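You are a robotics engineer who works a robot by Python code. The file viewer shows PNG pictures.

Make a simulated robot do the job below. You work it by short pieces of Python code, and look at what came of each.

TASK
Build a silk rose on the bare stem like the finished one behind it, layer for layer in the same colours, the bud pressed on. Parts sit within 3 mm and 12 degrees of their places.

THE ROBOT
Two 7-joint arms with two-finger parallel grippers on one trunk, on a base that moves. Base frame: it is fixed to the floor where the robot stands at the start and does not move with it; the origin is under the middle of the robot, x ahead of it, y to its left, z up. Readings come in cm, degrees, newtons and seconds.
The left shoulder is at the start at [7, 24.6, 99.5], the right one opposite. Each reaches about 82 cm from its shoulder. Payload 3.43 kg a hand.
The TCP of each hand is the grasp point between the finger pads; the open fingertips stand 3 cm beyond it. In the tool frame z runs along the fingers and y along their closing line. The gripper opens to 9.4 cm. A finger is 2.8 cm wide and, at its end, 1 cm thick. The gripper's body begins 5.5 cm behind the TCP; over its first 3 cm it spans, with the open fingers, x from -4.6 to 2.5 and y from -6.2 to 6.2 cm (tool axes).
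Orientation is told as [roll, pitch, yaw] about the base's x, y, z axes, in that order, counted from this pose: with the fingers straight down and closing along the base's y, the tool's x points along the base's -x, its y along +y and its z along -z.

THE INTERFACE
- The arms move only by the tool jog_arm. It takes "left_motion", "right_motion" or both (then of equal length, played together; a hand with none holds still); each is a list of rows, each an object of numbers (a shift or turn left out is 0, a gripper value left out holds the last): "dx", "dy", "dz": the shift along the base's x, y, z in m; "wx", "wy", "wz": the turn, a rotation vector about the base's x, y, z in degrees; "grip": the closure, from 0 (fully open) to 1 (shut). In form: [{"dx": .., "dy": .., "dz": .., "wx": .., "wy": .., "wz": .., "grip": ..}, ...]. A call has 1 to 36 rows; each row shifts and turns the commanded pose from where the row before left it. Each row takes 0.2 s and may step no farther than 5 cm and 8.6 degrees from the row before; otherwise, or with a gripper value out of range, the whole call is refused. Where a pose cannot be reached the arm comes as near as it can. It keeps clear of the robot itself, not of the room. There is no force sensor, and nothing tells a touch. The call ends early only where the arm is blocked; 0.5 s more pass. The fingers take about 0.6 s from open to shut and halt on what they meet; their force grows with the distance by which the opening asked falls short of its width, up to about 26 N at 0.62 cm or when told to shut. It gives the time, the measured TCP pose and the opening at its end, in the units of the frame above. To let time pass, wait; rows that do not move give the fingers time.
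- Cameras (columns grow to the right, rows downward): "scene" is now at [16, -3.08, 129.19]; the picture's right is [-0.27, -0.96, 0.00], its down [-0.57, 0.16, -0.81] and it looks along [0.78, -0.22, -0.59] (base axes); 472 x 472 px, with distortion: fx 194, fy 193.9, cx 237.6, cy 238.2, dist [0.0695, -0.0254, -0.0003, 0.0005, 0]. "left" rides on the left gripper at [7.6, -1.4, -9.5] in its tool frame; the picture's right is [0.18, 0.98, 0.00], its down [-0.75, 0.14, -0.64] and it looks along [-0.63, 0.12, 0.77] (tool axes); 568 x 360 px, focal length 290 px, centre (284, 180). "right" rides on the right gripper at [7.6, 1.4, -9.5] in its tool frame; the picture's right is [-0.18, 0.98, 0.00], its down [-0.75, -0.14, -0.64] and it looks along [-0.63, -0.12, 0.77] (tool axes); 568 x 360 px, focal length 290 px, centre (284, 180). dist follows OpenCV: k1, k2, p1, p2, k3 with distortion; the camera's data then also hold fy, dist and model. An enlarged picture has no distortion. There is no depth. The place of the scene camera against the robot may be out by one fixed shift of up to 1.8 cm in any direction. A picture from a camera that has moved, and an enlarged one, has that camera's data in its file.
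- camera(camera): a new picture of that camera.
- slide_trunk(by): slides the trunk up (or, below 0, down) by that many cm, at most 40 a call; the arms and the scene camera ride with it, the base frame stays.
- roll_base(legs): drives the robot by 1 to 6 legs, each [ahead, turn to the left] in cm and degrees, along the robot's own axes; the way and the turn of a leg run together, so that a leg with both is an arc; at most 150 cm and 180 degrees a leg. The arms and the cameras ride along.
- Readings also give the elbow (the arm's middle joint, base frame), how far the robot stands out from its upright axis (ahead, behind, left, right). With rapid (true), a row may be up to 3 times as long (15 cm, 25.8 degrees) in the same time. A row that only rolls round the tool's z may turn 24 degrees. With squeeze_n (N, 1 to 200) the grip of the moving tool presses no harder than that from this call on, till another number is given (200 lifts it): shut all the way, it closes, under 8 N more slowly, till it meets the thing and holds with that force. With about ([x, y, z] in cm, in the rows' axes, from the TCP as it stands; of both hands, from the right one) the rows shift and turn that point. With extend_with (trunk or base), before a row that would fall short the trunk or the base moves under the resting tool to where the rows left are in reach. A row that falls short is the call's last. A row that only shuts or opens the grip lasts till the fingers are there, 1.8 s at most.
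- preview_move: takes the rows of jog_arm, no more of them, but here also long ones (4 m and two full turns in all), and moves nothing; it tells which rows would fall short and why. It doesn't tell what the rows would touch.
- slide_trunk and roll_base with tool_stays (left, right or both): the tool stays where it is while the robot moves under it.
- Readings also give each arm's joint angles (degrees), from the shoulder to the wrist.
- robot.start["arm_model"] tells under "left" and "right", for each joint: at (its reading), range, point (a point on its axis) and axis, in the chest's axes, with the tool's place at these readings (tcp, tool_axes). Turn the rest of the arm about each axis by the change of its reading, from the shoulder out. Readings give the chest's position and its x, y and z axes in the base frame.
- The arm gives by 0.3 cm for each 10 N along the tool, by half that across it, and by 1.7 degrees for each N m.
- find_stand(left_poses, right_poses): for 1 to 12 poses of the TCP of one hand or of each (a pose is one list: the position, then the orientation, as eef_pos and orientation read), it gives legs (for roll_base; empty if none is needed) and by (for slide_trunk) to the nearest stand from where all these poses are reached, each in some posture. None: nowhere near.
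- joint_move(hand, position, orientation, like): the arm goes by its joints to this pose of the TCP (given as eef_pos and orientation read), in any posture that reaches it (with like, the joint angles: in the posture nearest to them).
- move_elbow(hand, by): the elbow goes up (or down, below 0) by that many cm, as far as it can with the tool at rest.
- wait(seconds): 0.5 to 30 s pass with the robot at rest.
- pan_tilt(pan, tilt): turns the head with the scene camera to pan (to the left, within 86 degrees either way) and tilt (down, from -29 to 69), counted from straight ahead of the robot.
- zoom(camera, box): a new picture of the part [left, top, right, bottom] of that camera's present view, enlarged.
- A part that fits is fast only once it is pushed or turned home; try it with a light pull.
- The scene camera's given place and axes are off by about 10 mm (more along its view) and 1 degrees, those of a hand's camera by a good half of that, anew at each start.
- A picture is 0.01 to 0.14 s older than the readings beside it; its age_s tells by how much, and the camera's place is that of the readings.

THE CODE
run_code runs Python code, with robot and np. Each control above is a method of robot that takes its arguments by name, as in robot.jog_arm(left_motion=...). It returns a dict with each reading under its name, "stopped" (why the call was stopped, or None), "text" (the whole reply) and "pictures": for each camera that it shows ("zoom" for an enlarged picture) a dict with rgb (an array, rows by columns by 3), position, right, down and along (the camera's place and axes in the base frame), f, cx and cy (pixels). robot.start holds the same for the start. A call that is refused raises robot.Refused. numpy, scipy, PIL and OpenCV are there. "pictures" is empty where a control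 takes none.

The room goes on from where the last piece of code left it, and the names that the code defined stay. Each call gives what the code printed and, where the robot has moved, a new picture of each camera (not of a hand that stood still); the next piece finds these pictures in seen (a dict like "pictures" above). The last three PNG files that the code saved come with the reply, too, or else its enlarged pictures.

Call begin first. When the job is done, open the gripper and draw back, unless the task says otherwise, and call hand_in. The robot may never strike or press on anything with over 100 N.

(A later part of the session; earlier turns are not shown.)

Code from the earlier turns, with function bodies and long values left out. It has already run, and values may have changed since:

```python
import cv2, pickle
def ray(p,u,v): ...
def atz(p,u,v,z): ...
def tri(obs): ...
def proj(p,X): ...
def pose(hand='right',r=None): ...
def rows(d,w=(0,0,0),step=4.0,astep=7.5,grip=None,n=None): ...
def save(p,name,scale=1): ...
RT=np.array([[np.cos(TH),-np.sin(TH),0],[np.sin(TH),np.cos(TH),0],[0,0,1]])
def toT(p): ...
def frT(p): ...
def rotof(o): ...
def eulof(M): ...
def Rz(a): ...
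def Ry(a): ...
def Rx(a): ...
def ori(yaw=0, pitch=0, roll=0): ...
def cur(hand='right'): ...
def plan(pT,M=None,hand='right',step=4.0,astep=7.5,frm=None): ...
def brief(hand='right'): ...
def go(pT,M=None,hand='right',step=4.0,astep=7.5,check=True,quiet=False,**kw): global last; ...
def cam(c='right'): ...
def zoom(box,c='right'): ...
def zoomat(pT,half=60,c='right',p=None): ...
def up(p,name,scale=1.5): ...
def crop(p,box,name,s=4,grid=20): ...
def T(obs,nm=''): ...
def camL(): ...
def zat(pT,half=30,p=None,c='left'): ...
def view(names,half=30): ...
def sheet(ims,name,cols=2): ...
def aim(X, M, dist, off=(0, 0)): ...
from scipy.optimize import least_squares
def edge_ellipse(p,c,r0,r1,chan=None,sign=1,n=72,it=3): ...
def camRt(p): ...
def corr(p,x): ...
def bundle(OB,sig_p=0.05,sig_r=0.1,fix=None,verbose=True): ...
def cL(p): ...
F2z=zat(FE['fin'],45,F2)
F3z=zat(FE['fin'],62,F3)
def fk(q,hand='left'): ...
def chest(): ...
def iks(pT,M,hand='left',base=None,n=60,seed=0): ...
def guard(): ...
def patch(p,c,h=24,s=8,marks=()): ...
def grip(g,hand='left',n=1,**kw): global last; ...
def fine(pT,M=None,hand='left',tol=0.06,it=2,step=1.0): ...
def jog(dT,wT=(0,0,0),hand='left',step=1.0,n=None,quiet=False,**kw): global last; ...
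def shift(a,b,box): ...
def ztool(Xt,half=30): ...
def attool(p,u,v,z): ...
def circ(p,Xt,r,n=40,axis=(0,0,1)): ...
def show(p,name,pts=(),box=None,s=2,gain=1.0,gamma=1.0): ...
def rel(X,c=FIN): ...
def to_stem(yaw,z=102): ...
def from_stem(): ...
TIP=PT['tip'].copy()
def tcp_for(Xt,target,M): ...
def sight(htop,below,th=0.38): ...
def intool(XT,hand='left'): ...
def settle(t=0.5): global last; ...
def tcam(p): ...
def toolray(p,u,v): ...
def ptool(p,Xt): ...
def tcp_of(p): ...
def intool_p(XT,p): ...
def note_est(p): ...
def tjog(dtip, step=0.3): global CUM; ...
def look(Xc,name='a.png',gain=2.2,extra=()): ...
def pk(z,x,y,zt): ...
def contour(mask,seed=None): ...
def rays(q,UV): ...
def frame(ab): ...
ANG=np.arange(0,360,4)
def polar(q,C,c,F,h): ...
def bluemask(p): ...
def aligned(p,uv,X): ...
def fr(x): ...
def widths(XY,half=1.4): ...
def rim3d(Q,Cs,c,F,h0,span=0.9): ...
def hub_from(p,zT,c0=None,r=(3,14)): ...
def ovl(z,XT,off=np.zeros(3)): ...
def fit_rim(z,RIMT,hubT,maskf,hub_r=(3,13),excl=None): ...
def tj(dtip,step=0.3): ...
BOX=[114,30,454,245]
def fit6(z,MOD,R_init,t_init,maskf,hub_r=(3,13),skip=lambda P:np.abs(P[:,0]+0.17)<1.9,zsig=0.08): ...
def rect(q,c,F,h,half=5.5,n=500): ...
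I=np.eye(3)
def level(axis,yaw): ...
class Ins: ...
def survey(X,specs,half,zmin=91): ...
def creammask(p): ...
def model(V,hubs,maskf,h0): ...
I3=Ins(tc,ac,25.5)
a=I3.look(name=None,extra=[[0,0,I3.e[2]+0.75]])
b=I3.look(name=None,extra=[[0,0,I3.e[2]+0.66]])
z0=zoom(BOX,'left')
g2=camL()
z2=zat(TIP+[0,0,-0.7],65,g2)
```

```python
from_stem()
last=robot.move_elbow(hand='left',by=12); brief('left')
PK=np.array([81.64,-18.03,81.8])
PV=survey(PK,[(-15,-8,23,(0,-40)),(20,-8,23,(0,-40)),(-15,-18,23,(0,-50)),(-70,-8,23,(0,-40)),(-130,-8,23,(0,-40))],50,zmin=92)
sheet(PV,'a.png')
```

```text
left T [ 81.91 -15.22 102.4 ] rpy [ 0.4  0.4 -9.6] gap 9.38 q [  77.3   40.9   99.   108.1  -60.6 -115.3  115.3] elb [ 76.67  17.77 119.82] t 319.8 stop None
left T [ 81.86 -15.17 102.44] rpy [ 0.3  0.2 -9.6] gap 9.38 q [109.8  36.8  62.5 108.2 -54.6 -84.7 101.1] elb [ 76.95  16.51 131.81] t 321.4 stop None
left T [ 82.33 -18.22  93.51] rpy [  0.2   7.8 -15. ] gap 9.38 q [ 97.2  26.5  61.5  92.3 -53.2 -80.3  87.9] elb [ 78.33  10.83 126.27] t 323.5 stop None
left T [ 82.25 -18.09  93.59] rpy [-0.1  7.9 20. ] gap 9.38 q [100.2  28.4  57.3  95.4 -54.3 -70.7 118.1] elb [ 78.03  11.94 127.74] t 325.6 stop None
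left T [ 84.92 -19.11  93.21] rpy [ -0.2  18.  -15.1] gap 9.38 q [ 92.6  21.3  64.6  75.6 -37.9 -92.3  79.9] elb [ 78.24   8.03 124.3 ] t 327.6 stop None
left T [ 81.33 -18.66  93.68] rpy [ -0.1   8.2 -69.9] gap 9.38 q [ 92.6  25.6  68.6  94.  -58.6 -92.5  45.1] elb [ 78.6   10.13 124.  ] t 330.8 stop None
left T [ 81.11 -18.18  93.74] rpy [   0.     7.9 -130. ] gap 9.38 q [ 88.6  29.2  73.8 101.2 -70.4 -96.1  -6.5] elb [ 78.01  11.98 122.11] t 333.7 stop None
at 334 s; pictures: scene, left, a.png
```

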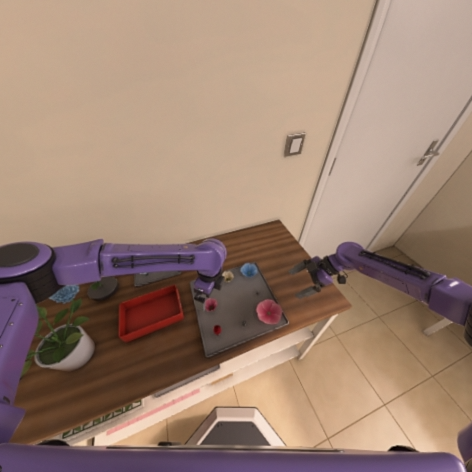

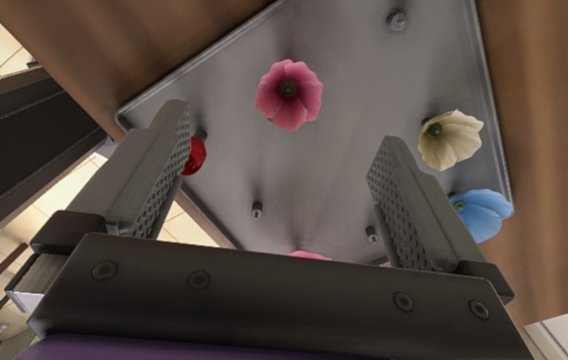

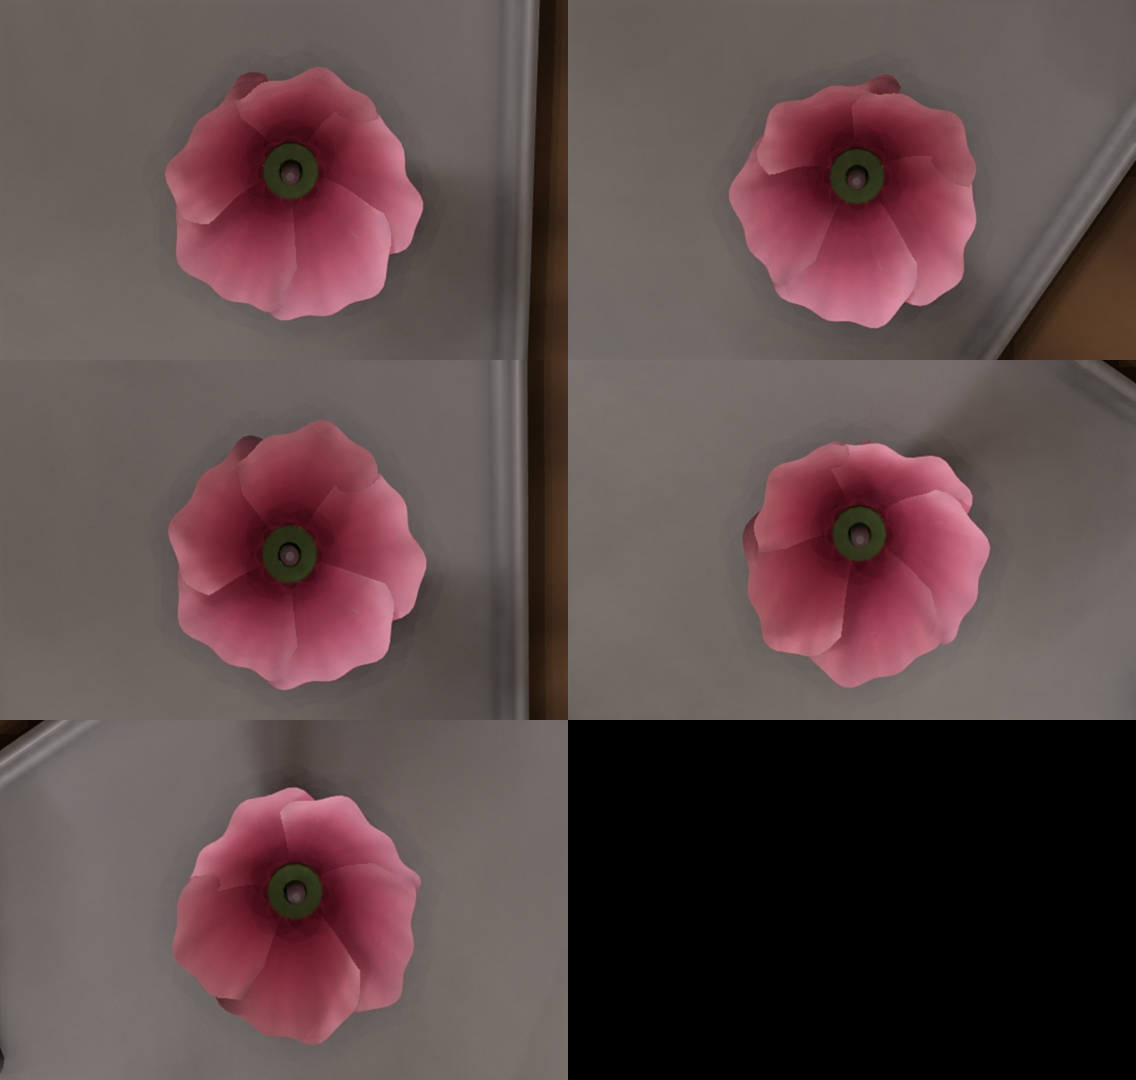

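```python
print(last['chest position']); brief('right')
def pinkmask(p):
    im=cv2.GaussianBlur(p['rgb'],(3,3),0).astype(int); return (im[...,0]-im[...,1]>26)&(im[...,2]-im[...,1]>-6)
redch=lambda im: im[...,0]-im[...,1]
_ee=edge_ellipse
def edge_ellipse(p,c,r0,r1,chan=None,**k): return _ee(p,c,r0,r1,chan=chan or CH[0],**k)
CH=[redch]
def model(V,hubs,maskf,h0,rng=(18,36)):
    Hc=[edge_ellipse(p,c,*rng)[0]+[0,1.0] for p,c in zip(V,hubs)]; print(Hc)
    c=T([(cL(p),*u) for p,u in zip(V,Hc)],'hub')
    Q=[aligned(p,u,c) for p,u in zip(V,Hc)];Cs=[contour(maskf(p),u) for p,u in zip(V,Hc)]
    def fr(x):
        F=frame(x[:2]);Rr=np.array([polar(q,C,c,F,x[2])[0] for q,C in zip(Q,Cs)]);return (Rr-Rr.mean(0)).ravel()
    s=least_squares(fr,[0.01,0.01,h0],loss='soft_l1',f_scale=0.05);print(s.x,np.std(s.fun))
    F=frame(s.x[:2]);hh,rr,sd=rim3d(Q,Cs,c,F,s.x[2],0.7)
    return dict(c=c,F=F,h=s.x[2],hh=hh,rr=rr,sd=sd,Q=Q,Cs=Cs,MOD=np.c_[rr*np.cos(np.radians(ANG)),rr*np.sin(np.radians(ANG)),hh])
PM=model(PV,[(290,171),(289,177),(289,194),(291,174),(295,171)],pinkmask,2.6)
for a,h_,r_,s_ in list(zip(ANG,PM['hh'],PM['rr'],PM['sd']))[::2]: print(a,'h %.2f r %.2f sd %.2f'%(h_,r_,s_),end=' | ')
print(); widths(PM['MOD'][:,:2])
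sheet([rect(cL(F3z),np.array([105.73,20.9,92.55]),I,PM['h'],3.2),rect(cL(F2z),np.array([105.73,20.9,92.55]),I,PM['h'],3.2),rect(PM['Q'][2],PM['c'],PM['F'],PM['h'],3.2),rect(PM['Q'][3],PM['c'],PM['F'],PM['h'],3.2)],'b.png')
```

```text
[24.99, -25.54, 123.62]
right T [ 76.9  -52.13  87.76] rpy [  0.  -41.9  72.1] gap 9.42 q [ 73.6  50.7  77.4  70.8 -25.1 -67.6 -77.4] elb [ 43.22 -61.96 117.12] t 334.2 stop None
[array([290.37, 171.07]), array([288.63, 176.36]), array([289.24, 194.58]), array([290.87, 173.79]), array([294.47, 171.37])]
hub [ 81.73 -18.05  80.39] [0.09 0.04 0.11 0.04 0.03]
[ 0.   -0.01  2.59] 0.03147896930628505
0 h 2.58 r 2.43 sd 0.01 | 8 h 2.70 r 2.42 sd 0.01 | 16 h 2.73 r 2.48 sd 0.01 | 24 h 2.73 r 2.43 sd 0.01 | 32 h 2.70 r 2.51 sd 0.01 | 40 h 2.64 r 2.65 sd 0.01 | 48 h 2.52 r 2.53 sd 0.01 | 56 h 2.25 r 2.44 sd 0.02 | 64 h 2.37 r 2.63 sd 0.02 | 72 h 2.58 r 2.61 sd 0.01 | 80 h 2.67 r 2.64 sd 0.01 | 88 h 2.70 r 2.64 sd 0.01 | 96 h 2.70 r 2.45 sd 0.01 | 104 h 2.70 r 2.39 sd 0.01 | 112 h 2.64 r 2.48 sd 0.01 | 120 h 2.43 r 2.44 sd 0.01 | 128 h 2.25 r 2.41 sd 0.01 | 136 h 2.40 r 2.51 sd 0.02 | 144 h 2.55 r 2.53 sd 0.01 | 152 h 2.70 r 2.55 sd 0.01 | 160 h 2.67 r 2.68 sd 0.01 | 168 h 2.64 r 2.62 sd 0.01 | 176 h 2.67 r 2.43 sd 0.01 | 184 h 2.58 r 2.42 sd 0.03 | 192 h 2.07 r 2.51 sd 0.04 | 200 h 2.10 r 2.54 sd 0.02 | 208 h 2.40 r 2.41 sd 0.02 | 216 h 2.61 r 2.40 sd 0.01 | 224 h 2.70 r 2.47 sd 0.01 | 232 h 2.70 r 2.41 sd 0.00 | 240 h 2.70 r 2.48 sd 0.01 | 248 h 2.70 r 2.61 sd 0.01 | 256 h 2.61 r 2.53 sd 0.01 | 264 h 2.46 r 2.40 sd 0.02 | 272 h 2.28 r 2.41 sd 0.02 | 280 h 2.43 r 2.47 sd 0.02 | 288 h 2.58 r 2.62 sd 0.01 | 296 h 2.67 r 2.64 sd 0.01 | 304 h 2.73 r 2.46 sd 0.01 | 312 h 2.70 r 2.41 sd 0.01 | 320 h 2.70 r 2.43 sd 0.01 | 328 h 2.70 r 2.31 sd 0.01 | 336 h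 2.52 r 2.36 sd 0.01 | 344 h 2.25 r 2.53 sd 0.01 | 352 h 2.43 r 2.58 sd 0.02 | 
0 w 5.14 +2.56 @-0.5 -2.58 @0.7
6 w 5.01 +2.50 @-0.6 -2.51 @-0.4
12 w 5.01 +2.47 @0.2 -2.54 @-0.2
18 w 5.02 +2.48 @0.8 -2.54 @0.1
24 w 5.09 +2.55 @0.5 -2.54 @0.2
30 w 5.12 +2.61 @0.5 -2.51 @0.4
36 w 5.09 +2.64 @0.2 -2.45 @0.7
42 w 5.11 +2.65 @-0.1 -2.46 @-0.1
48 w 5.09 +2.62 @-0.4 -2.46 @-0.7
54 w 5.13 +2.59 @0.5 -2.54 @-0.6
60 w 5.21 +2.63 @0.2 -2.59 @-0.4
66 w 5.24 +2.63 @-0.1 -2.61 @-0.1
72 w 5.23 +2.62 @-0.2 -2.61 @0.2
78 w 5.24 +2.65 @0.3 -2.58 @0.3
84 w 5.21 +2.67 @0.0 -2.54 @0.5
90 w 5.15 +2.65 @-0.3 -2.49 @-0.8
96 w 5.19 +2.62 @-0.4 -2.57 @-0.7
102 w 5.20 +2.56 @-0.6 -2.63 @-0.5
108 w 5.15 +2.48 @-0.9 -2.67 @-0.2
114 w 5.15 +2.47 @-0.1 -2.67 @0.1
120 w 5.11 +2.47 @-0.2 -2.65 @0.4
126 w 5.07 +2.47 @0.4 -2.60 @0.5
132 w 5.05 +2.52 @0.4 -2.53 @0.7
138 w 4.98 +2.54 @0.1 -2.44 @1.0
144 w 5.00 +2.58 @0.7 -2.42 @0.2
150 w 5.13 +2.64 @0.5 -2.49 @-0.8
156 w 5.24 +2.67 @0.2 -2.56 @-0.5
162 w 5.29 +2.69 @0.1 -2.60 @-0.3
168 w 5.30 +2.68 @-0.2 -2.62 @0.0
174 w 5.25 +2.65 @-0.5 -2.60 @0.3
at 334 s; pictures: b.png
```

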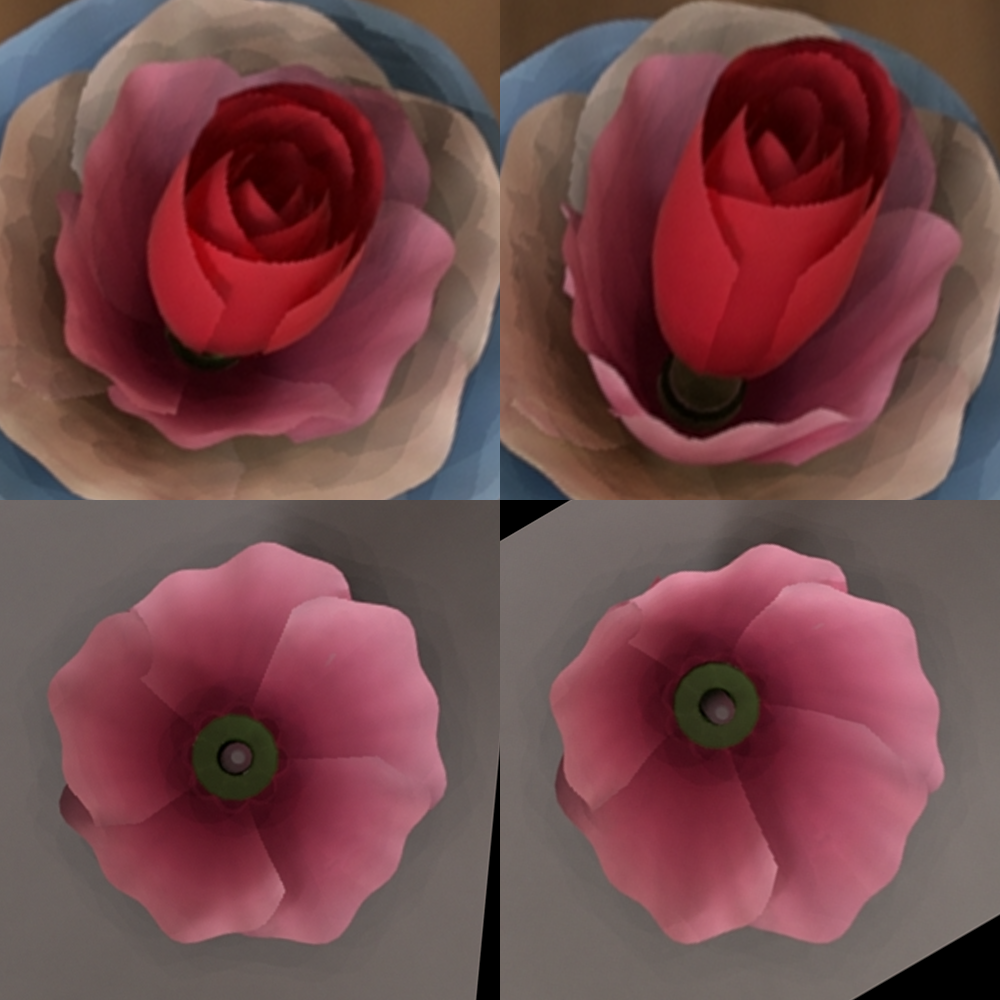

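```python
M=ori(yaw=-52,pitch=-10); MT=RT.T@M
rimc=PM['c']+PM['F'][2]*2.62
tcpG=rimc-MT@np.array([-0.7,0.05,2.12]); print(tcpG)
go(tcpG+[0,0,6],M,hand='left',step=2); guard()
grip(1-6.2/9.4)
go(tcpG+[0,0,1.8],M,hand='left',step=1); settle()
PRIM=PM['c']+PM['MOD']@PM['F']
BOX2=[174,70,394,209]
z=zoom(BOX2,'left'); P_,H_,lo,hi=fit_rim(z,PRIM,PM['c'],pinkmask,hub_r=(18,36))
show(z,'a.png',[np.array([ptool(z,X) for X in P_])],s=2,gain=1.3)
print('rim centre in tool',H_+MT.T@np.array([0,0,2.62]))
```

```text
[ 81.5  -17.86  85.22]
left T [ 81.57 -17.94  91.02] rpy [  0.3   9.8 -52. ] gap 9.38 q [ 90.7  24.7  65.8  90.5 -58.1 -88.7  58.1] elb [ 78.35   9.89 123.42] t 336.8 stop None
gap 6.41 None
left T [ 81.53 -17.71  87.12] rpy [ -0.1  10.  -52. ] gap 6.3 q [ 85.9  22.6  63.6  86.  -62.3 -83.2  54.8] elb [ 78.04   8.81 121.63] t 341.0 stop None
off [-0.06 -0.   -0.05] hub [-1.61  0.02  6.6 ] lo [-1.43 -2.45  3.91] hi [-1.09  2.65  3.98] rms 1.0708713855783834
rim centre in tool [-1.15  0.02  4.02]
at 341 s; pictures: scene, left, a.png
```

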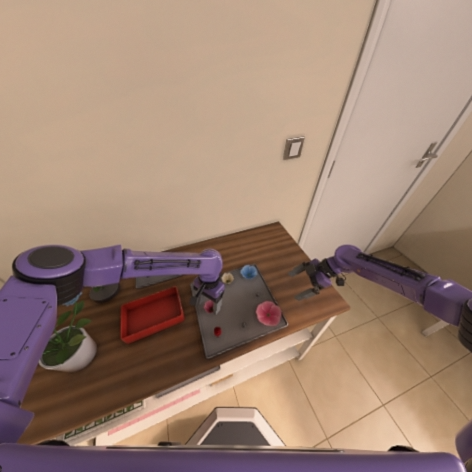

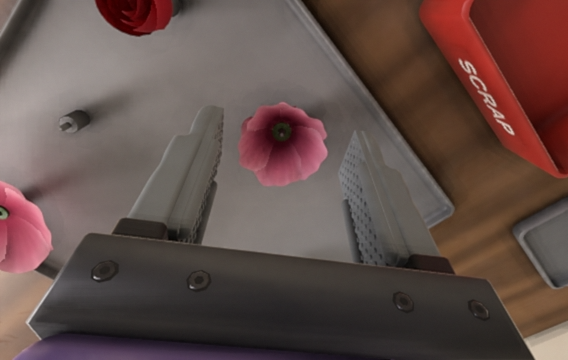

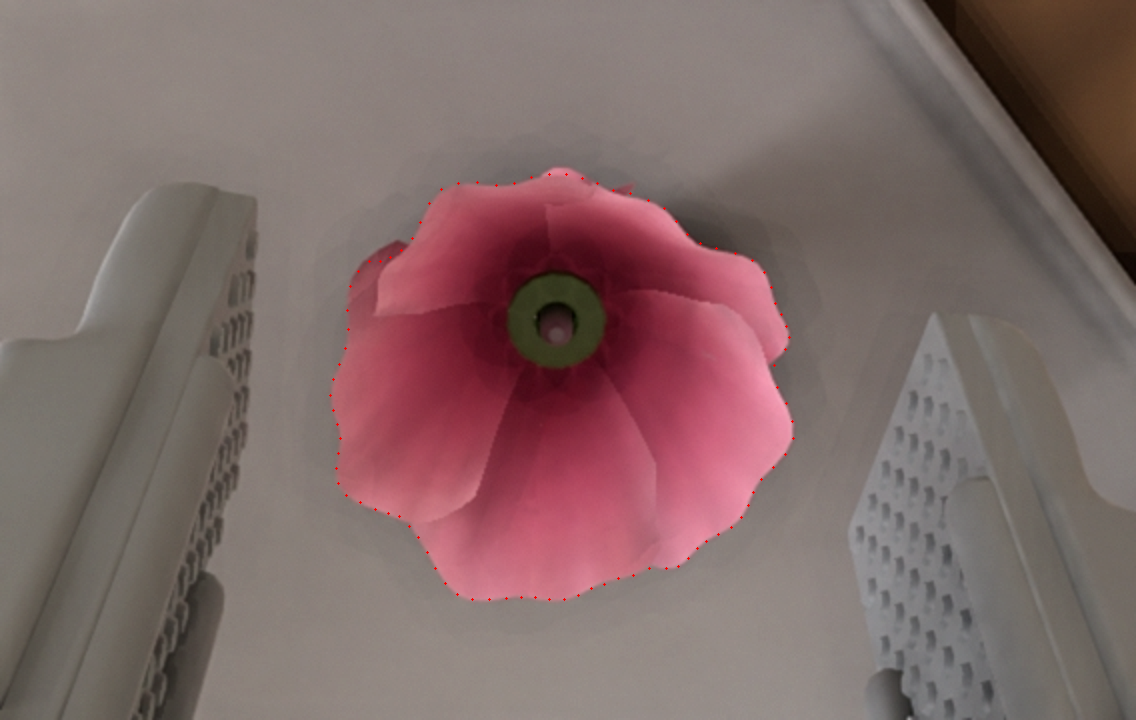

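```python
tj([0.55,0.03,-1.9],step=0.4)
z=zoom(BOX2,'left'); P_,H_,lo,hi=fit_rim(z,PRIM,PM['c'],pinkmask,hub_r=(20,38)); ce=H_[1]-0.05; print('centre err',ce,'rim ctr',H_+MT.T@np.array([0,0,2.62]))
if abs(ce)>0.06:
    tj([0,-ce*0.8,0]); z=zoom(BOX2,'left'); P_,H_,lo,hi=fit_rim(z,PRIM,PM['c'],pinkmask,hub_r=(20,38))
i0=z
assert abs(H_[1]-0.05)<0.12
grip(1.0,squeeze_n=5); settle(); brief('left')
i1=zoom(BOX2,'left')
s=zoomat(PM['c']+[0,0,1.5],30,'right')
sheet([i0,i1,s['rgb'][::-1,::-1]],'a.png')
```

```text
off [0.02 0.07 0.08] hub [-1.03  0.1   4.8 ] lo [-0.85 -2.37  2.11] hi [-0.52  2.73  2.19] rms 1.3876377240427367
centre err 0.05235345637617163 rim ctr [-0.58  0.1   2.22]
gap 4.45 None
left T [ 81.58 -17.99  85.27] rpy [ -0.1  10.  -52. ] gap 4.45 q [ 83.8  21.4  63.6  83.4 -63.6 -82.2  53.7] elb [ 77.84   8.12 120.72] t 345.5 stop None
at 346 s; pictures: scene, left, a.png
```

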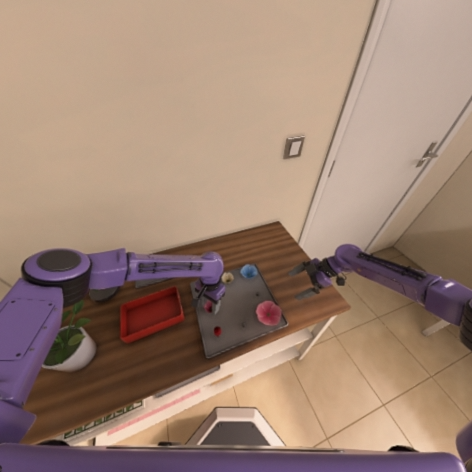

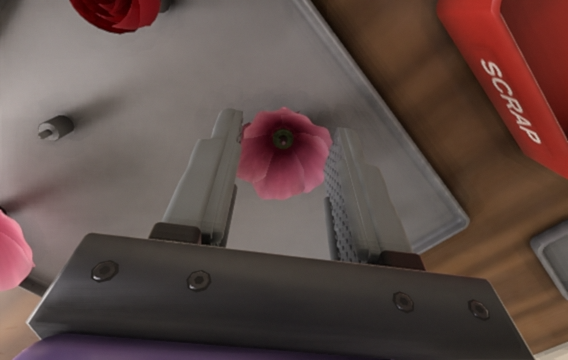

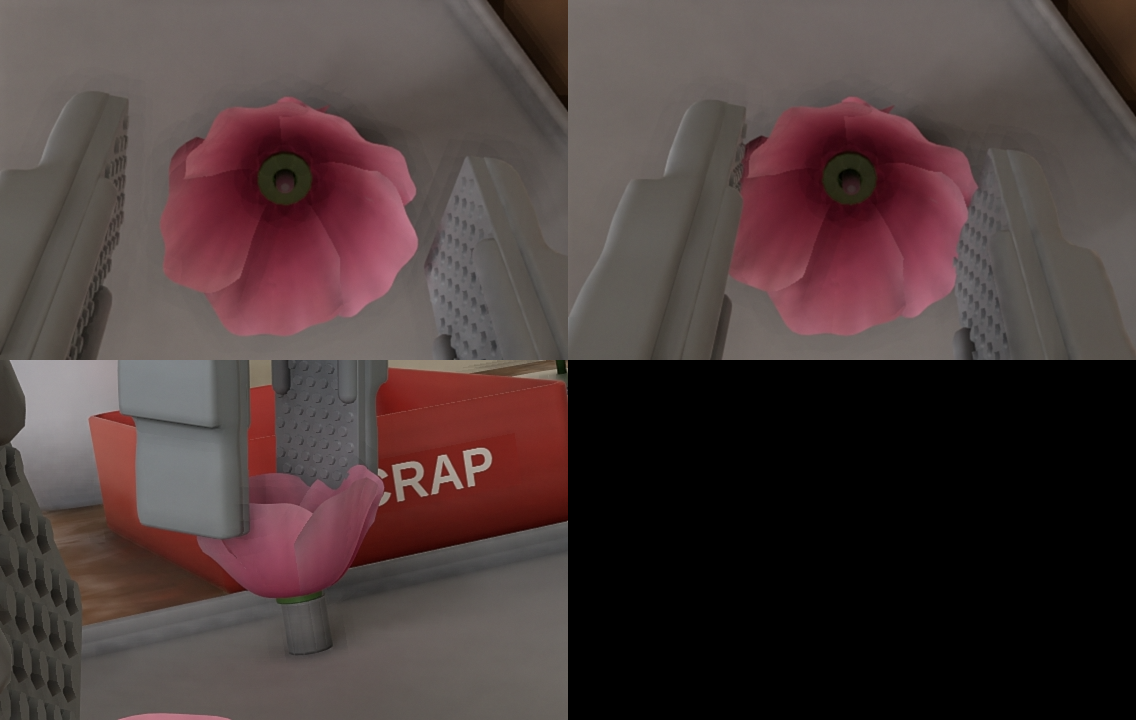

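```python
Ri=rotof(last['left_orientation']).T@RT@PM['F'].T
jog([0,0,1.2],step=0.2); jog([0,0,2.5],step=0.6); settle()
z=zoom(BOX2,'left')
Rp,tp=fit6(z,PM['MOD'],Ri,H_,pinkmask,hub_r=(20,38),skip=lambda P:np.abs(P[:,0]+0.3)<1.6)
show(z,'a.png',[np.array([ptool(z,X) for X in PM['MOD']@Rp.T+tp])],s=2,gain=1.3)
s=zoomat(PM['c']+[0,0,5],30,'right'); up(s,'b.png')
```

```text
left T [ 81.65 -17.95  86.33] rpy [ -0.1  10.  -52. ] gap 4.45 q [ 85.3  21.8  63.5  84.7 -62.4 -82.9  54.3] elb [ 78.11   8.43 120.88] t 347.1 stop None
left T [ 81.53 -17.99  88.86] rpy [ -0.2  10.  -52. ] gap 4.45 q [ 88.1  23.4  64.4  87.8 -60.1 -85.5  55.9] elb [ 78.12   9.23 122.66] t 348.5 stop None
drot [-0.68  0.45  0.39] hub [-1.03  0.03  4.8 ] axis [ 0.15 -0.02 -0.99] rms 0.9961577298565608
at 349 s; pictures: scene, left, a.png, b.png
```

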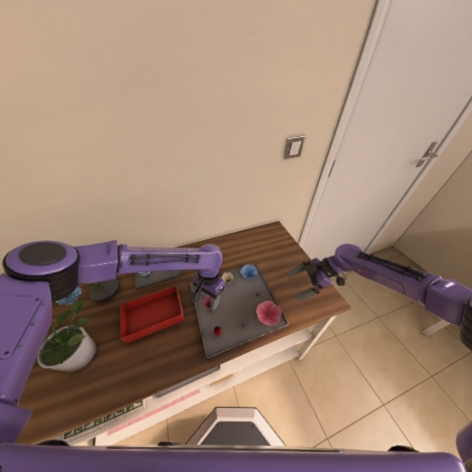

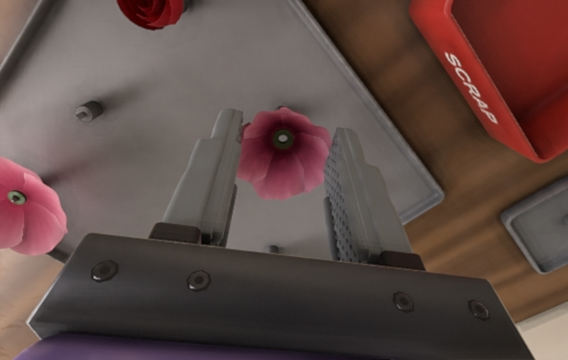

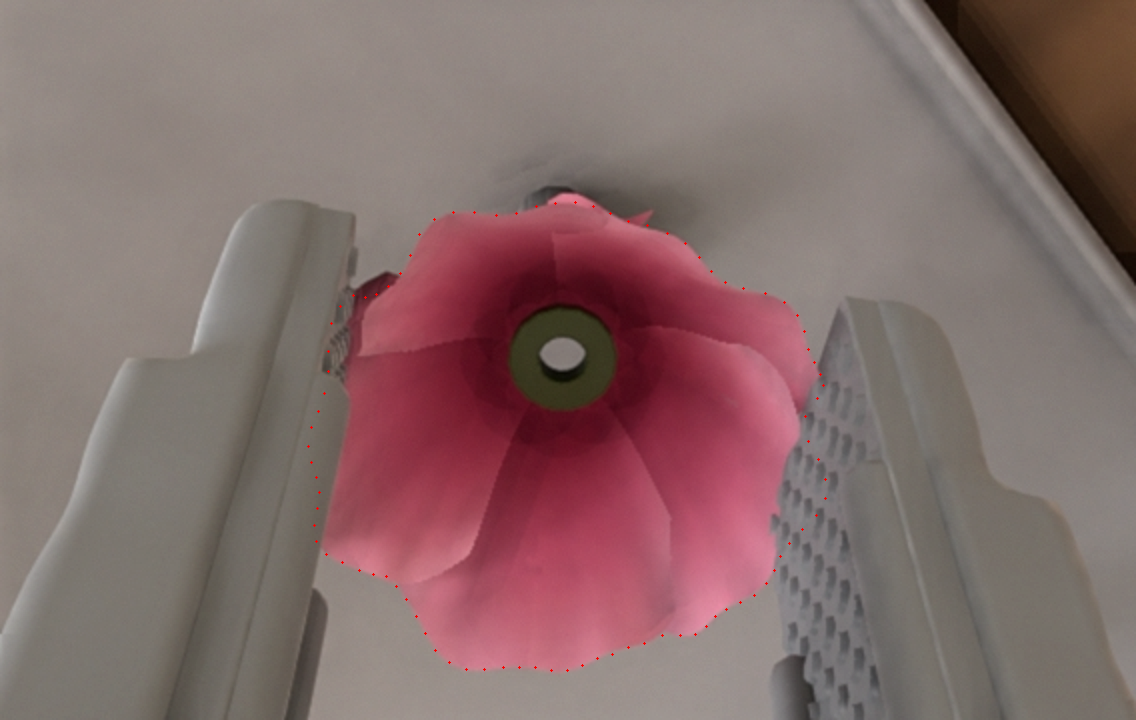

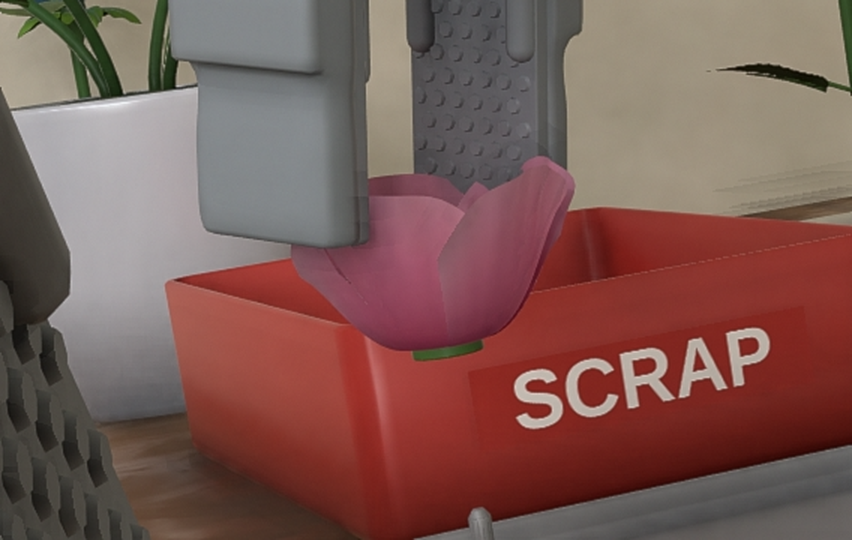

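```python
go([81.5,-17,97],ori(yaw=-40,pitch=-5),hand='left',step=2); guard()
to_stem(20)
if toT(last['left_elbow'])[2]<122: last=robot.move_elbow(hand='left',by=6); brief('left')
z2=zoom(BOX2,'left'); print(edge_ellipse(z2,(281,179),20,38)[0],edge_ellipse(z,(281,179),20,38)[0])
I4=Ins(tp,Rp[:,2],26)
St=I4.sight(0.6); print(St,I4.tcp(St))
go(I4.tcp(St)+[0,0,6],I4.M,hand='left',step=2,astep=5); guard()
go(I4.tcp(St)+[0,0,1.3],I4.M,hand='left',step=1.5); guard(); settle()
go(I4.tcp(St),I4.M,hand='left',step=0.5); settle()
I4.look(gain=2.5);
```

```text
left T [ 81.39 -16.84  97.06] rpy [  0.2   4.8 -40.3] gap 4.45 q [ 98.9  31.3  65.7 100.2 -56.7 -86.7  70.8] elb [ 78.31  13.39 127.7 ] t 350.6 stop None
left T [ 81.87  -0.11 110.9 ] rpy [-0.2 -0.2 -5.2] gap 4.45 q [ 127.4   68.7   58.1  124.8  -45.4 -103.1   99.5] elb [ 68.9   31.08 131.91] t 354.1 stop None
left T [ 82.14  11.97 114.17] rpy [-0.2  0.2  5.6] gap 4.45 q [ 139.3   93.    56.1  125.9  -35.1 -130.5  107.9] elb [ 61.07  36.91 124.71] t 355.7 stop None
left T [ 81.88  23.99 114.09] rpy [0.2 0.  9.6] gap 4.45 q [ 131.3  109.9   70.7  120.8  -28.7 -151.1  105.8] elb [ 54.96  38.39 119.59] t 357.4 stop None
left T [ 80.27  34.19 112.99] rpy [-0.2  0.  20. ] gap 4.45 q [ 116.   118.9   85.7  113.   -35.8 -145.9   92.8] elb [ 48.86  38.74 119.44] t 358.8 stop None
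left T [ 80.77  42.91 109.91] rpy [ 0.1 -0.5 20.1] gap 4.45 q [ 121.7  120.1   80.3   98.1  -48.7 -141.2   72.3] elb [ 49.06  38.34 118.44] t 360.2 stop None
left T [ 80.81  42.91 109.96] rpy [ 0.2 -0.5 20.1] gap 4.45 q [  98.7  119.4   91.2   98.2  -50.7 -122.9   61.6] elb [ 48.1   39.57 123.6 ] t 361.4 stop None
[280.84 178.16] [280.85 178.35]
[ 0.26  0.19 -0.98] [82.8  45.39 99.61]
left T [ 82.89  45.27 105.62] rpy [-0.7  9.1 26.1] gap 4.45 q [  95.9  109.4   84.8   80.6  -46.3 -122.    60.3] elb [ 52.98  39.31 124.74] t 362.7 stop None
left T [ 82.94  45.43 100.83] rpy [-1.2  8.9 26.1] gap 4.45 q [  96.7  109.3   76.8   79.9  -51.3 -110.7   53.2] elb [ 52.89  39.34 124.04] t 364.0 stop None
left T [82.73 45.53 99.63] rpy [-1.1  8.9 26. ] gap 4.45 q [  96.7  109.1   74.6   79.6  -52.4 -107.8   51.5] elb [ 53.2   39.25 124.14] t 365.6 stop None
rel est [ 0.37  0.07 -1.01] last [ 0.31  0.07 -1.01] [ 0.42  0.06 -1.01] gap 4.45
at 366 s; pictures: scene, left, a.png
```

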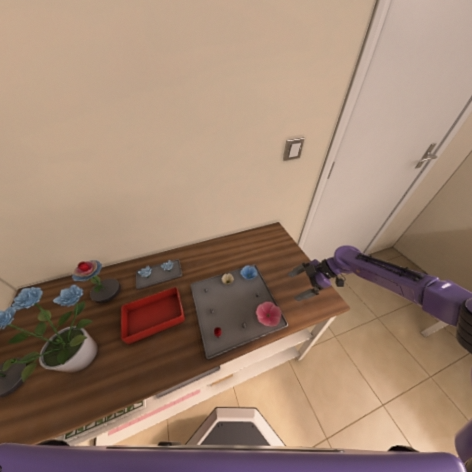

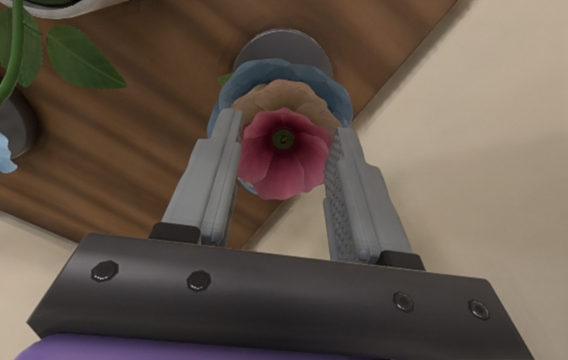

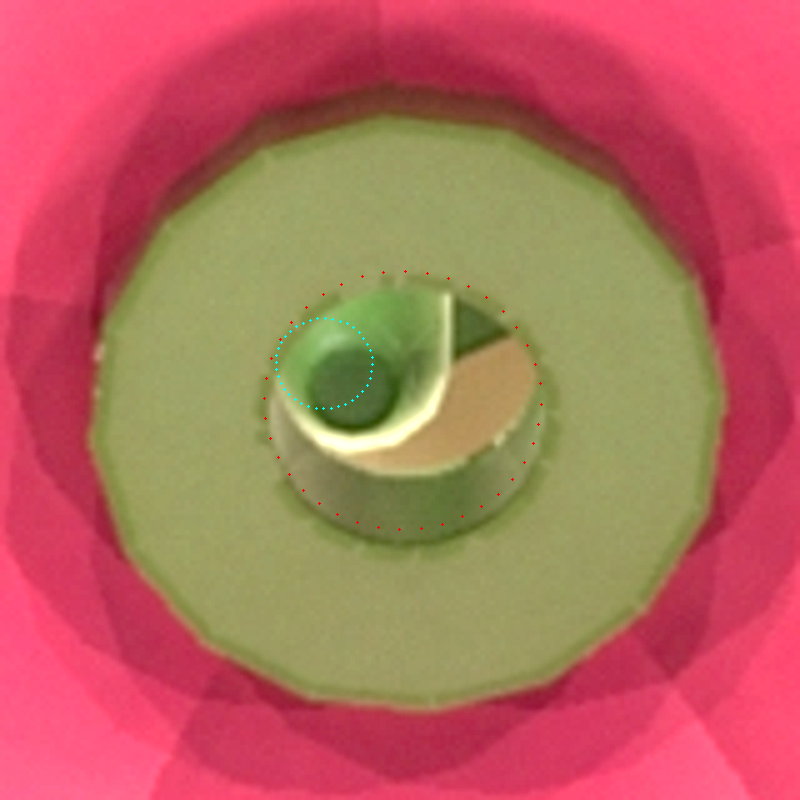

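```python
hc=I4.pick(407,414,0); print(hc); I4.h=I4.tool(hc)
t=I4.pick(351,387); print(t)
I4.mv([-t[0]*0.85,-t[1]*0.85,0.38]); I4.look(gain=2.5,extra=[[0,0,I4.e[2]+0.38]]);
```

```text
[0.02 0.02 0.  ]
[ 0.36  0.12 -1.01]
rel est [ 0.07 -0.01 -0.62] last [ 0.11  0.06 -0.6 ] [ 0.04 -0.04 -0.61] gap 4.45
at 368 s; pictures: scene, left, a.png
```

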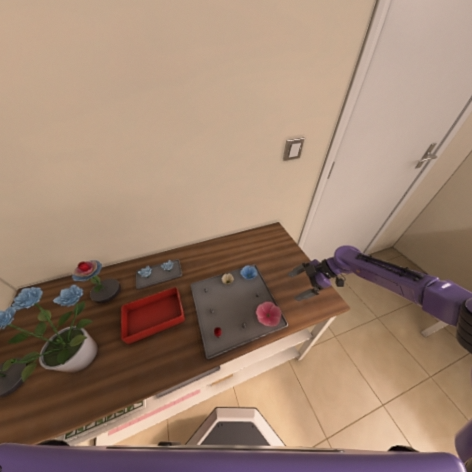

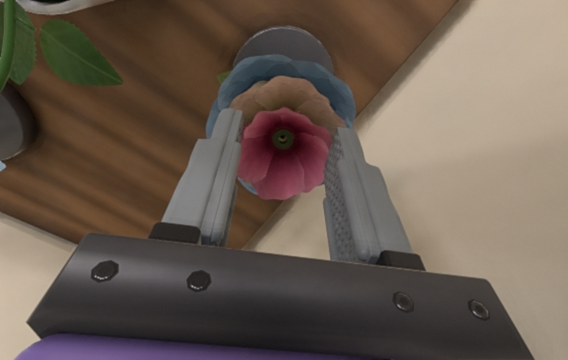

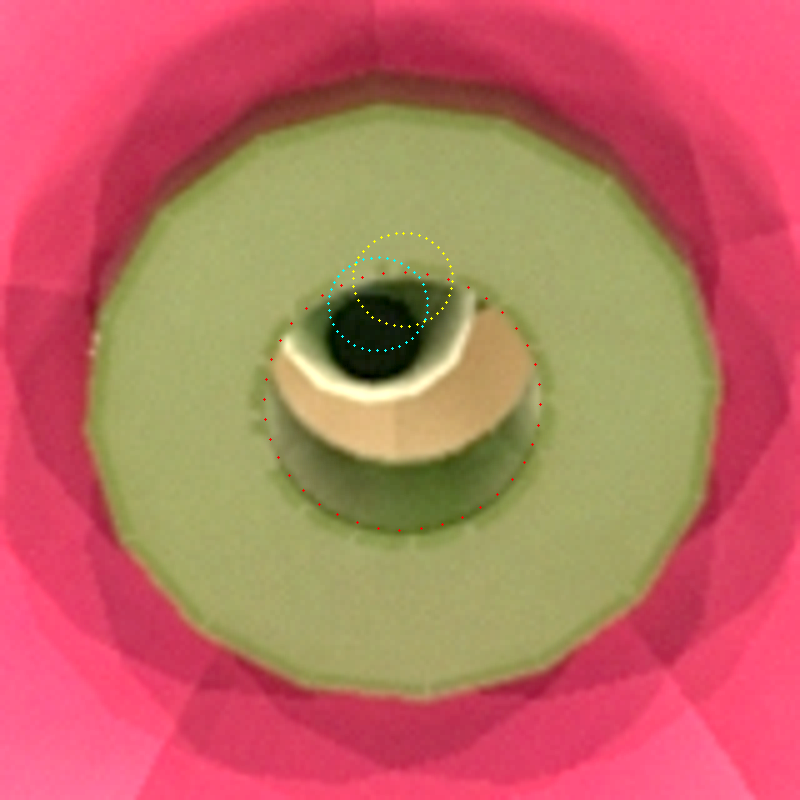

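```python
t=I4.pick(374,337); print(t)
I4.mv([-t[0]*0.85,-t[1]*0.85,0.22]); I4.look(gain=2.5,extra=[[0,0,I4.e[2]+0.22]]);
```

```text
[ 0.13  0.02 -0.62]
rel est [-0.01 -0.05 -0.41] last [-0.05 -0.06 -0.35] [ 0.14 -0.12 -0.52] gap 4.45
at 369 s; pictures: scene, a.png
```

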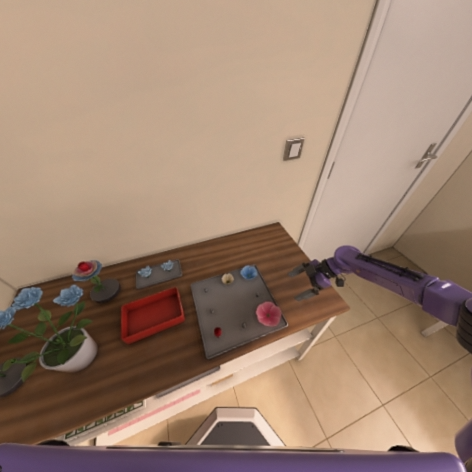

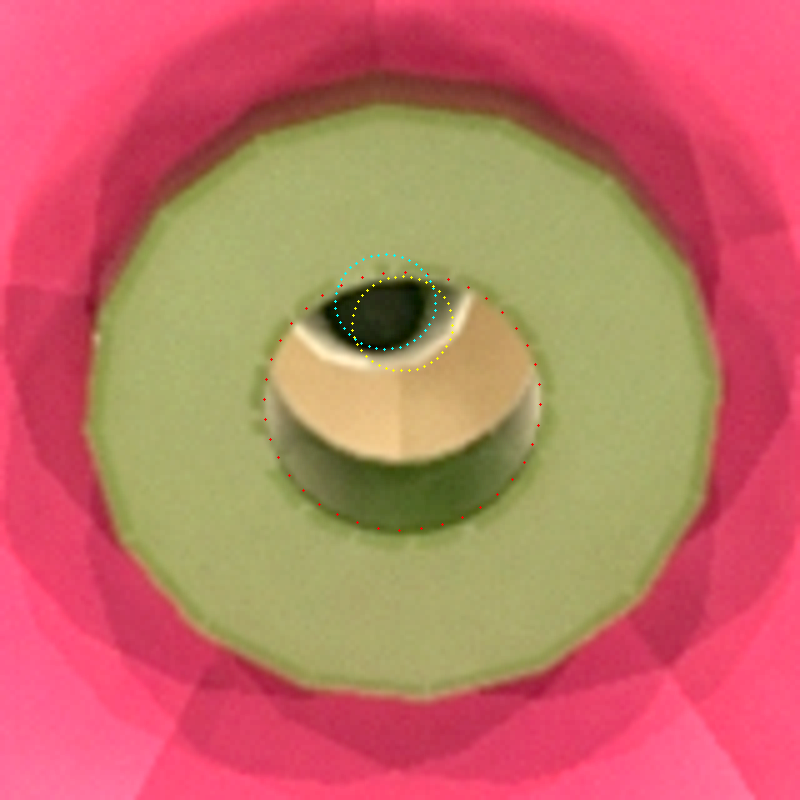

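```python
I4.mv([0.01,0.04,0.45]); a=I4.look(name=None,gain=2.5,extra=[[0,0,I4.e[2]+0.45]])
I4.mv([0,0,0.7]); b=I4.look(name=None,gain=2.5,extra=[[0,0,I4.e[2]+0.7]])
sheet([a,b],'a.png')
```

```text
rel est [-0.01 -0.05  0.02] last [-0.03 -0.18  0.01] [-0.   -0.12 -0.1 ] gap 4.45
rel est [ 0.01 -0.04  0.73] last [0.   0.05 0.7 ] [ 0.09 -0.05  0.85] gap 4.45
at 372 s; pictures: scene, left, a.png
```

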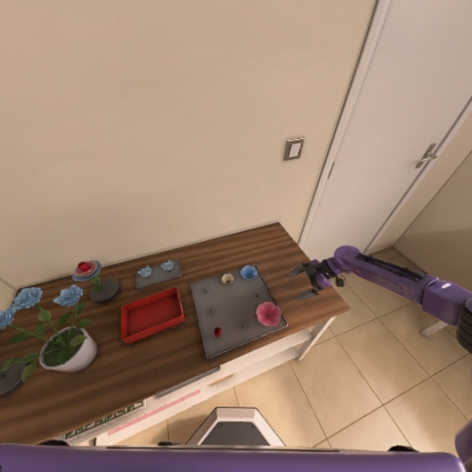

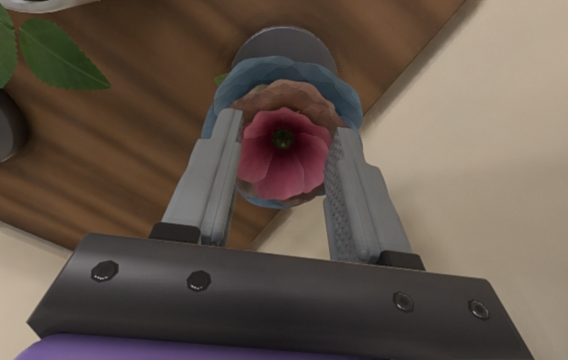

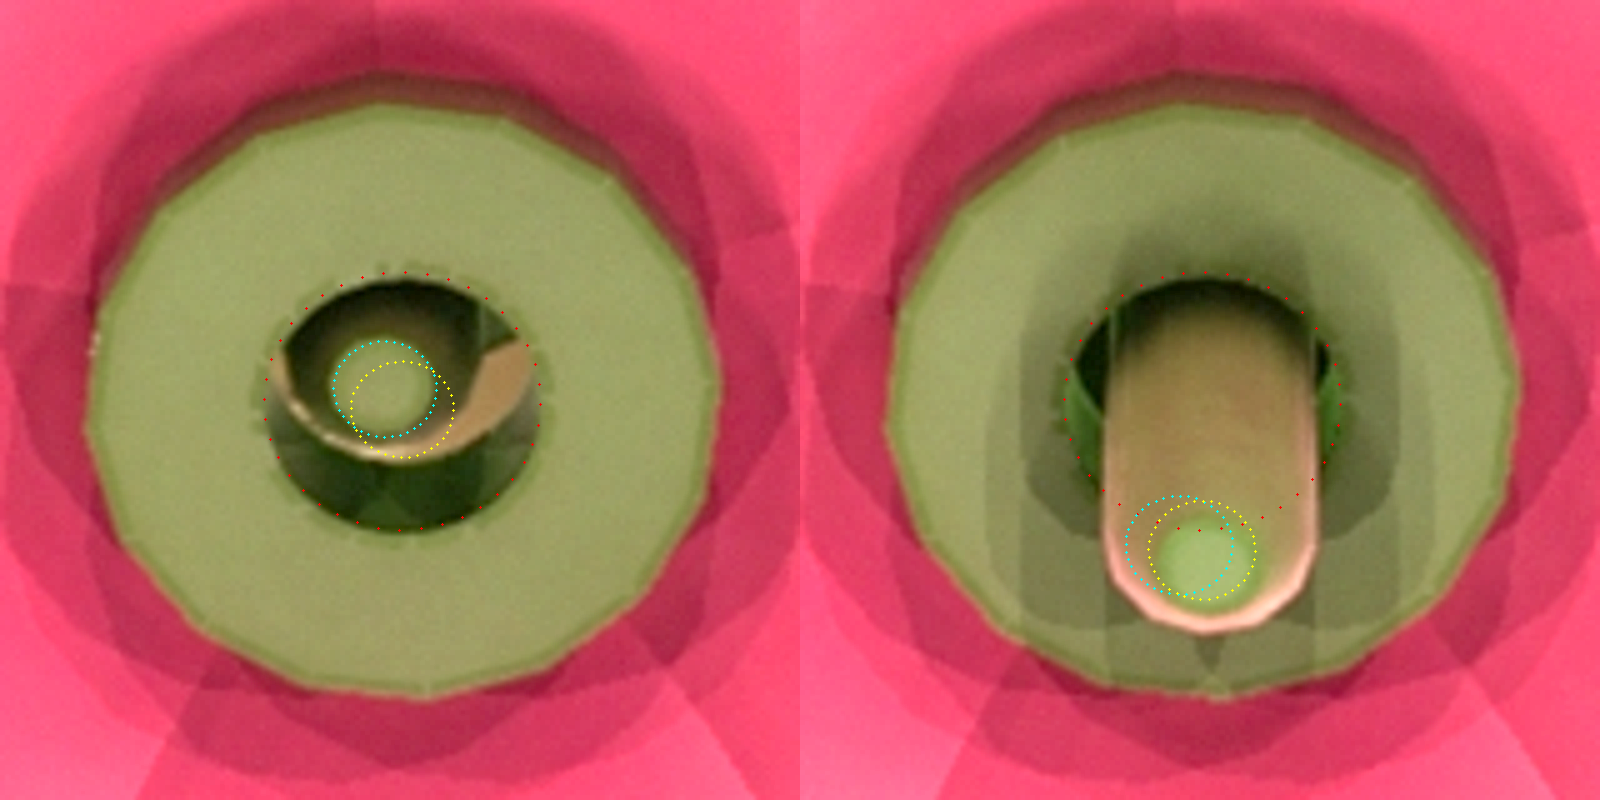

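```python
grip(1-5.5/9.4); settle()
z0=zoom(BOX2,'left')
jog([0,0,2.0],step=0.5); jog([0,0,2.5],step=1.0); grip(0.0); settle()
g1=camL(); K1=zat(TIP+[0,0,-0.6],30,g1); K1w=zat(TIP+[0,0,-0.6],80,g1)
go([80.5,45,102],ori(yaw=10),hand='left',step=2); guard(); settle()
g2=camL(); K2=zat(TIP+[0,0,-0.6],30,g2)
sheet([z0,K1w]+[show(k,None,[proj(cL(k),frT(TIP)),proj(cL(k),frT(TIP+[0,0,-1.18]))],gain=1.8,s=1) for k in (K1,K2)],'a.png')
```

```text
gap 5.54 None
left T [83.13 45.69 99.9 ] rpy [-0.9  9.  25.7] gap 5.54 q [  96.5  108.2   75.    78.6  -52.  -108.4   51.4] elb [ 53.64  39.23 124.3 ] t 374.6 stop None
left T [ 82.96  45.5  102.46] rpy [-1.   9.  25.7] gap 5.54 q [  96.1  108.8   79.4   79.4  -49.9 -114.1   54.6] elb [ 53.28  38.97 124.38] t 375.6 stop None
gap 9.39 None
left T [ 80.49  45.   101.87] rpy [ 0.2 -0.2 10.1] gap 9.39 q [ 100.   120.4   78.3   94.8  -62.1 -105.6   39. ] elb [ 47.02  39.24 122.92] t 377.8 stop None
at 378 s; pictures: scene, left, a.png
```

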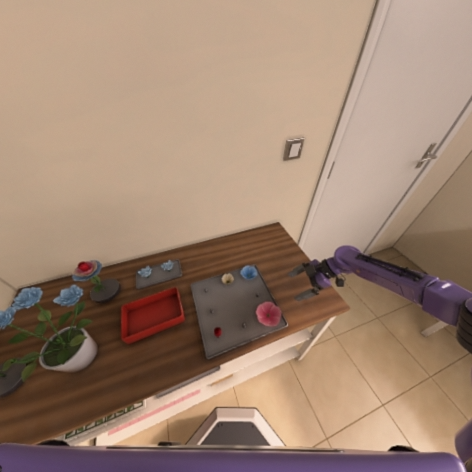

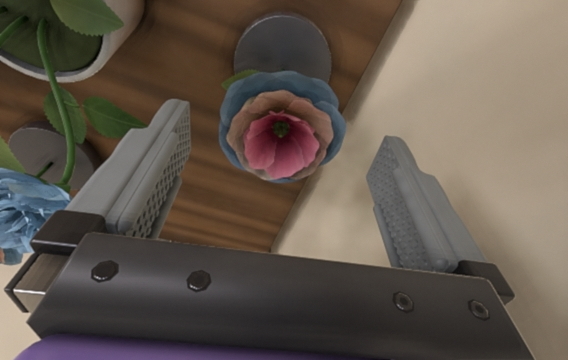

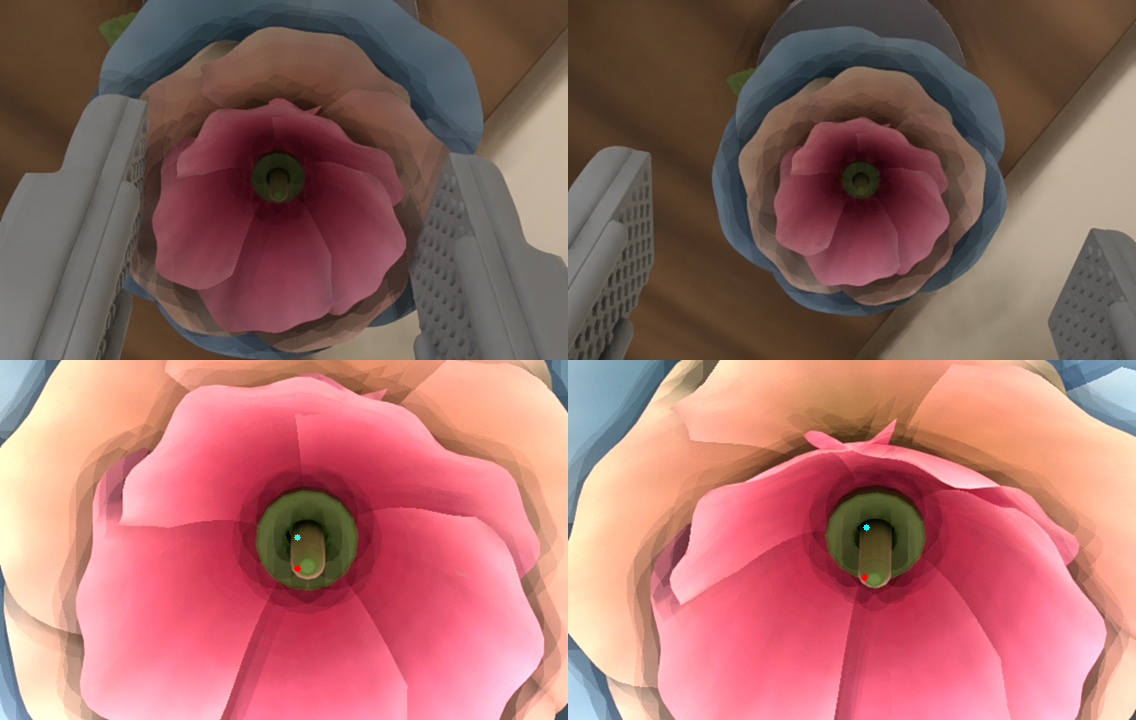

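```python
T([(cL(K1),307,567-360),(cL(K2),874-568,580-360)],'tip again'); print(toT(atz(cL(K1),307,207,93.73)),toT(atz(cL(K2),306,220,93.73)))
from_stem()
last=robot.move_elbow(hand='left',by=12); brief('left')
BD=np.array([72.2,-18.3,82])
UV_=survey(BD,[(-15,10,22,(0,-10)),(25,10,22,(0,-10)),(-15,-15,24,(0,-50)),(-60,10,22,(0,-10)),(-110,10,22,(0,-10))],48,zmin=91.5)
sheet(UV_,'a.png')
```

```text
tip again [83.19 45.71 94.  ] [0.02 0.02]
[83.26 45.74 93.73] [83.34 45.78 93.73]
left T [ 81.72 -14.95 101.97] rpy [ -0.2   0.2 -10.3] gap 9.39 q [  77.7   41.9   97.4  109.1  -62.1 -112.3  113.3] elb [ 76.89  18.52 120.23] t 388.2 stop None
left T [ 81.7  -15.02 102.01] rpy [ -0.2   0.  -10.4] gap 9.39 q [110.3  37.1  61.3 109.1 -55.5 -82.7  99.7] elb [ 76.91  16.34 131.93] t 389.6 stop None
left T [ 67.84 -17.65  91.56] rpy [ -0.1 -10.1 -14.8] gap 9.39 q [102.5  19.8  53.2 125.1 -90.7 -71.4 135.4] elb [ 78.19   7.74 129.  ] t 391.4 stop None
left T [ 68.72 -20.69  91.41] rpy [  0.  -10.1  24.9] gap 9.39 q [102.7  10.   54.3 113.9 -77.  -74.3 169.6] elb [ 77.12   2.58 129.66] t 393.7 stop None
left T [ 74.6  -19.13  94.79] rpy [  0.2  15.2 -14.8] gap 9.39 q [ 93.5  26.6  66.9 100.2 -50.3 -85.6  98.1] elb [ 78.36  10.52 125.65] t 396.1 stop None
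left T [ 69.67 -14.95  91.55] rpy [  0.  -10.  -59.8] gap 9.39 q [ 89.7  39.5  62.1 128.7 -96.9 -74.2  77.8] elb [ 77.32  17.33 123.53] t 398.8 stop None
left T [ 72.94 -14.03  91.38] rpy [  -0.1  -10.  -110.3] gap 9.39 q [ 88.4  44.6  64.6 121.1 -84.5 -68.5   7.7] elb [ 76.52  19.42 123.28] t 401.4 stop None
at 402 s; pictures: scene, left, a.png
```

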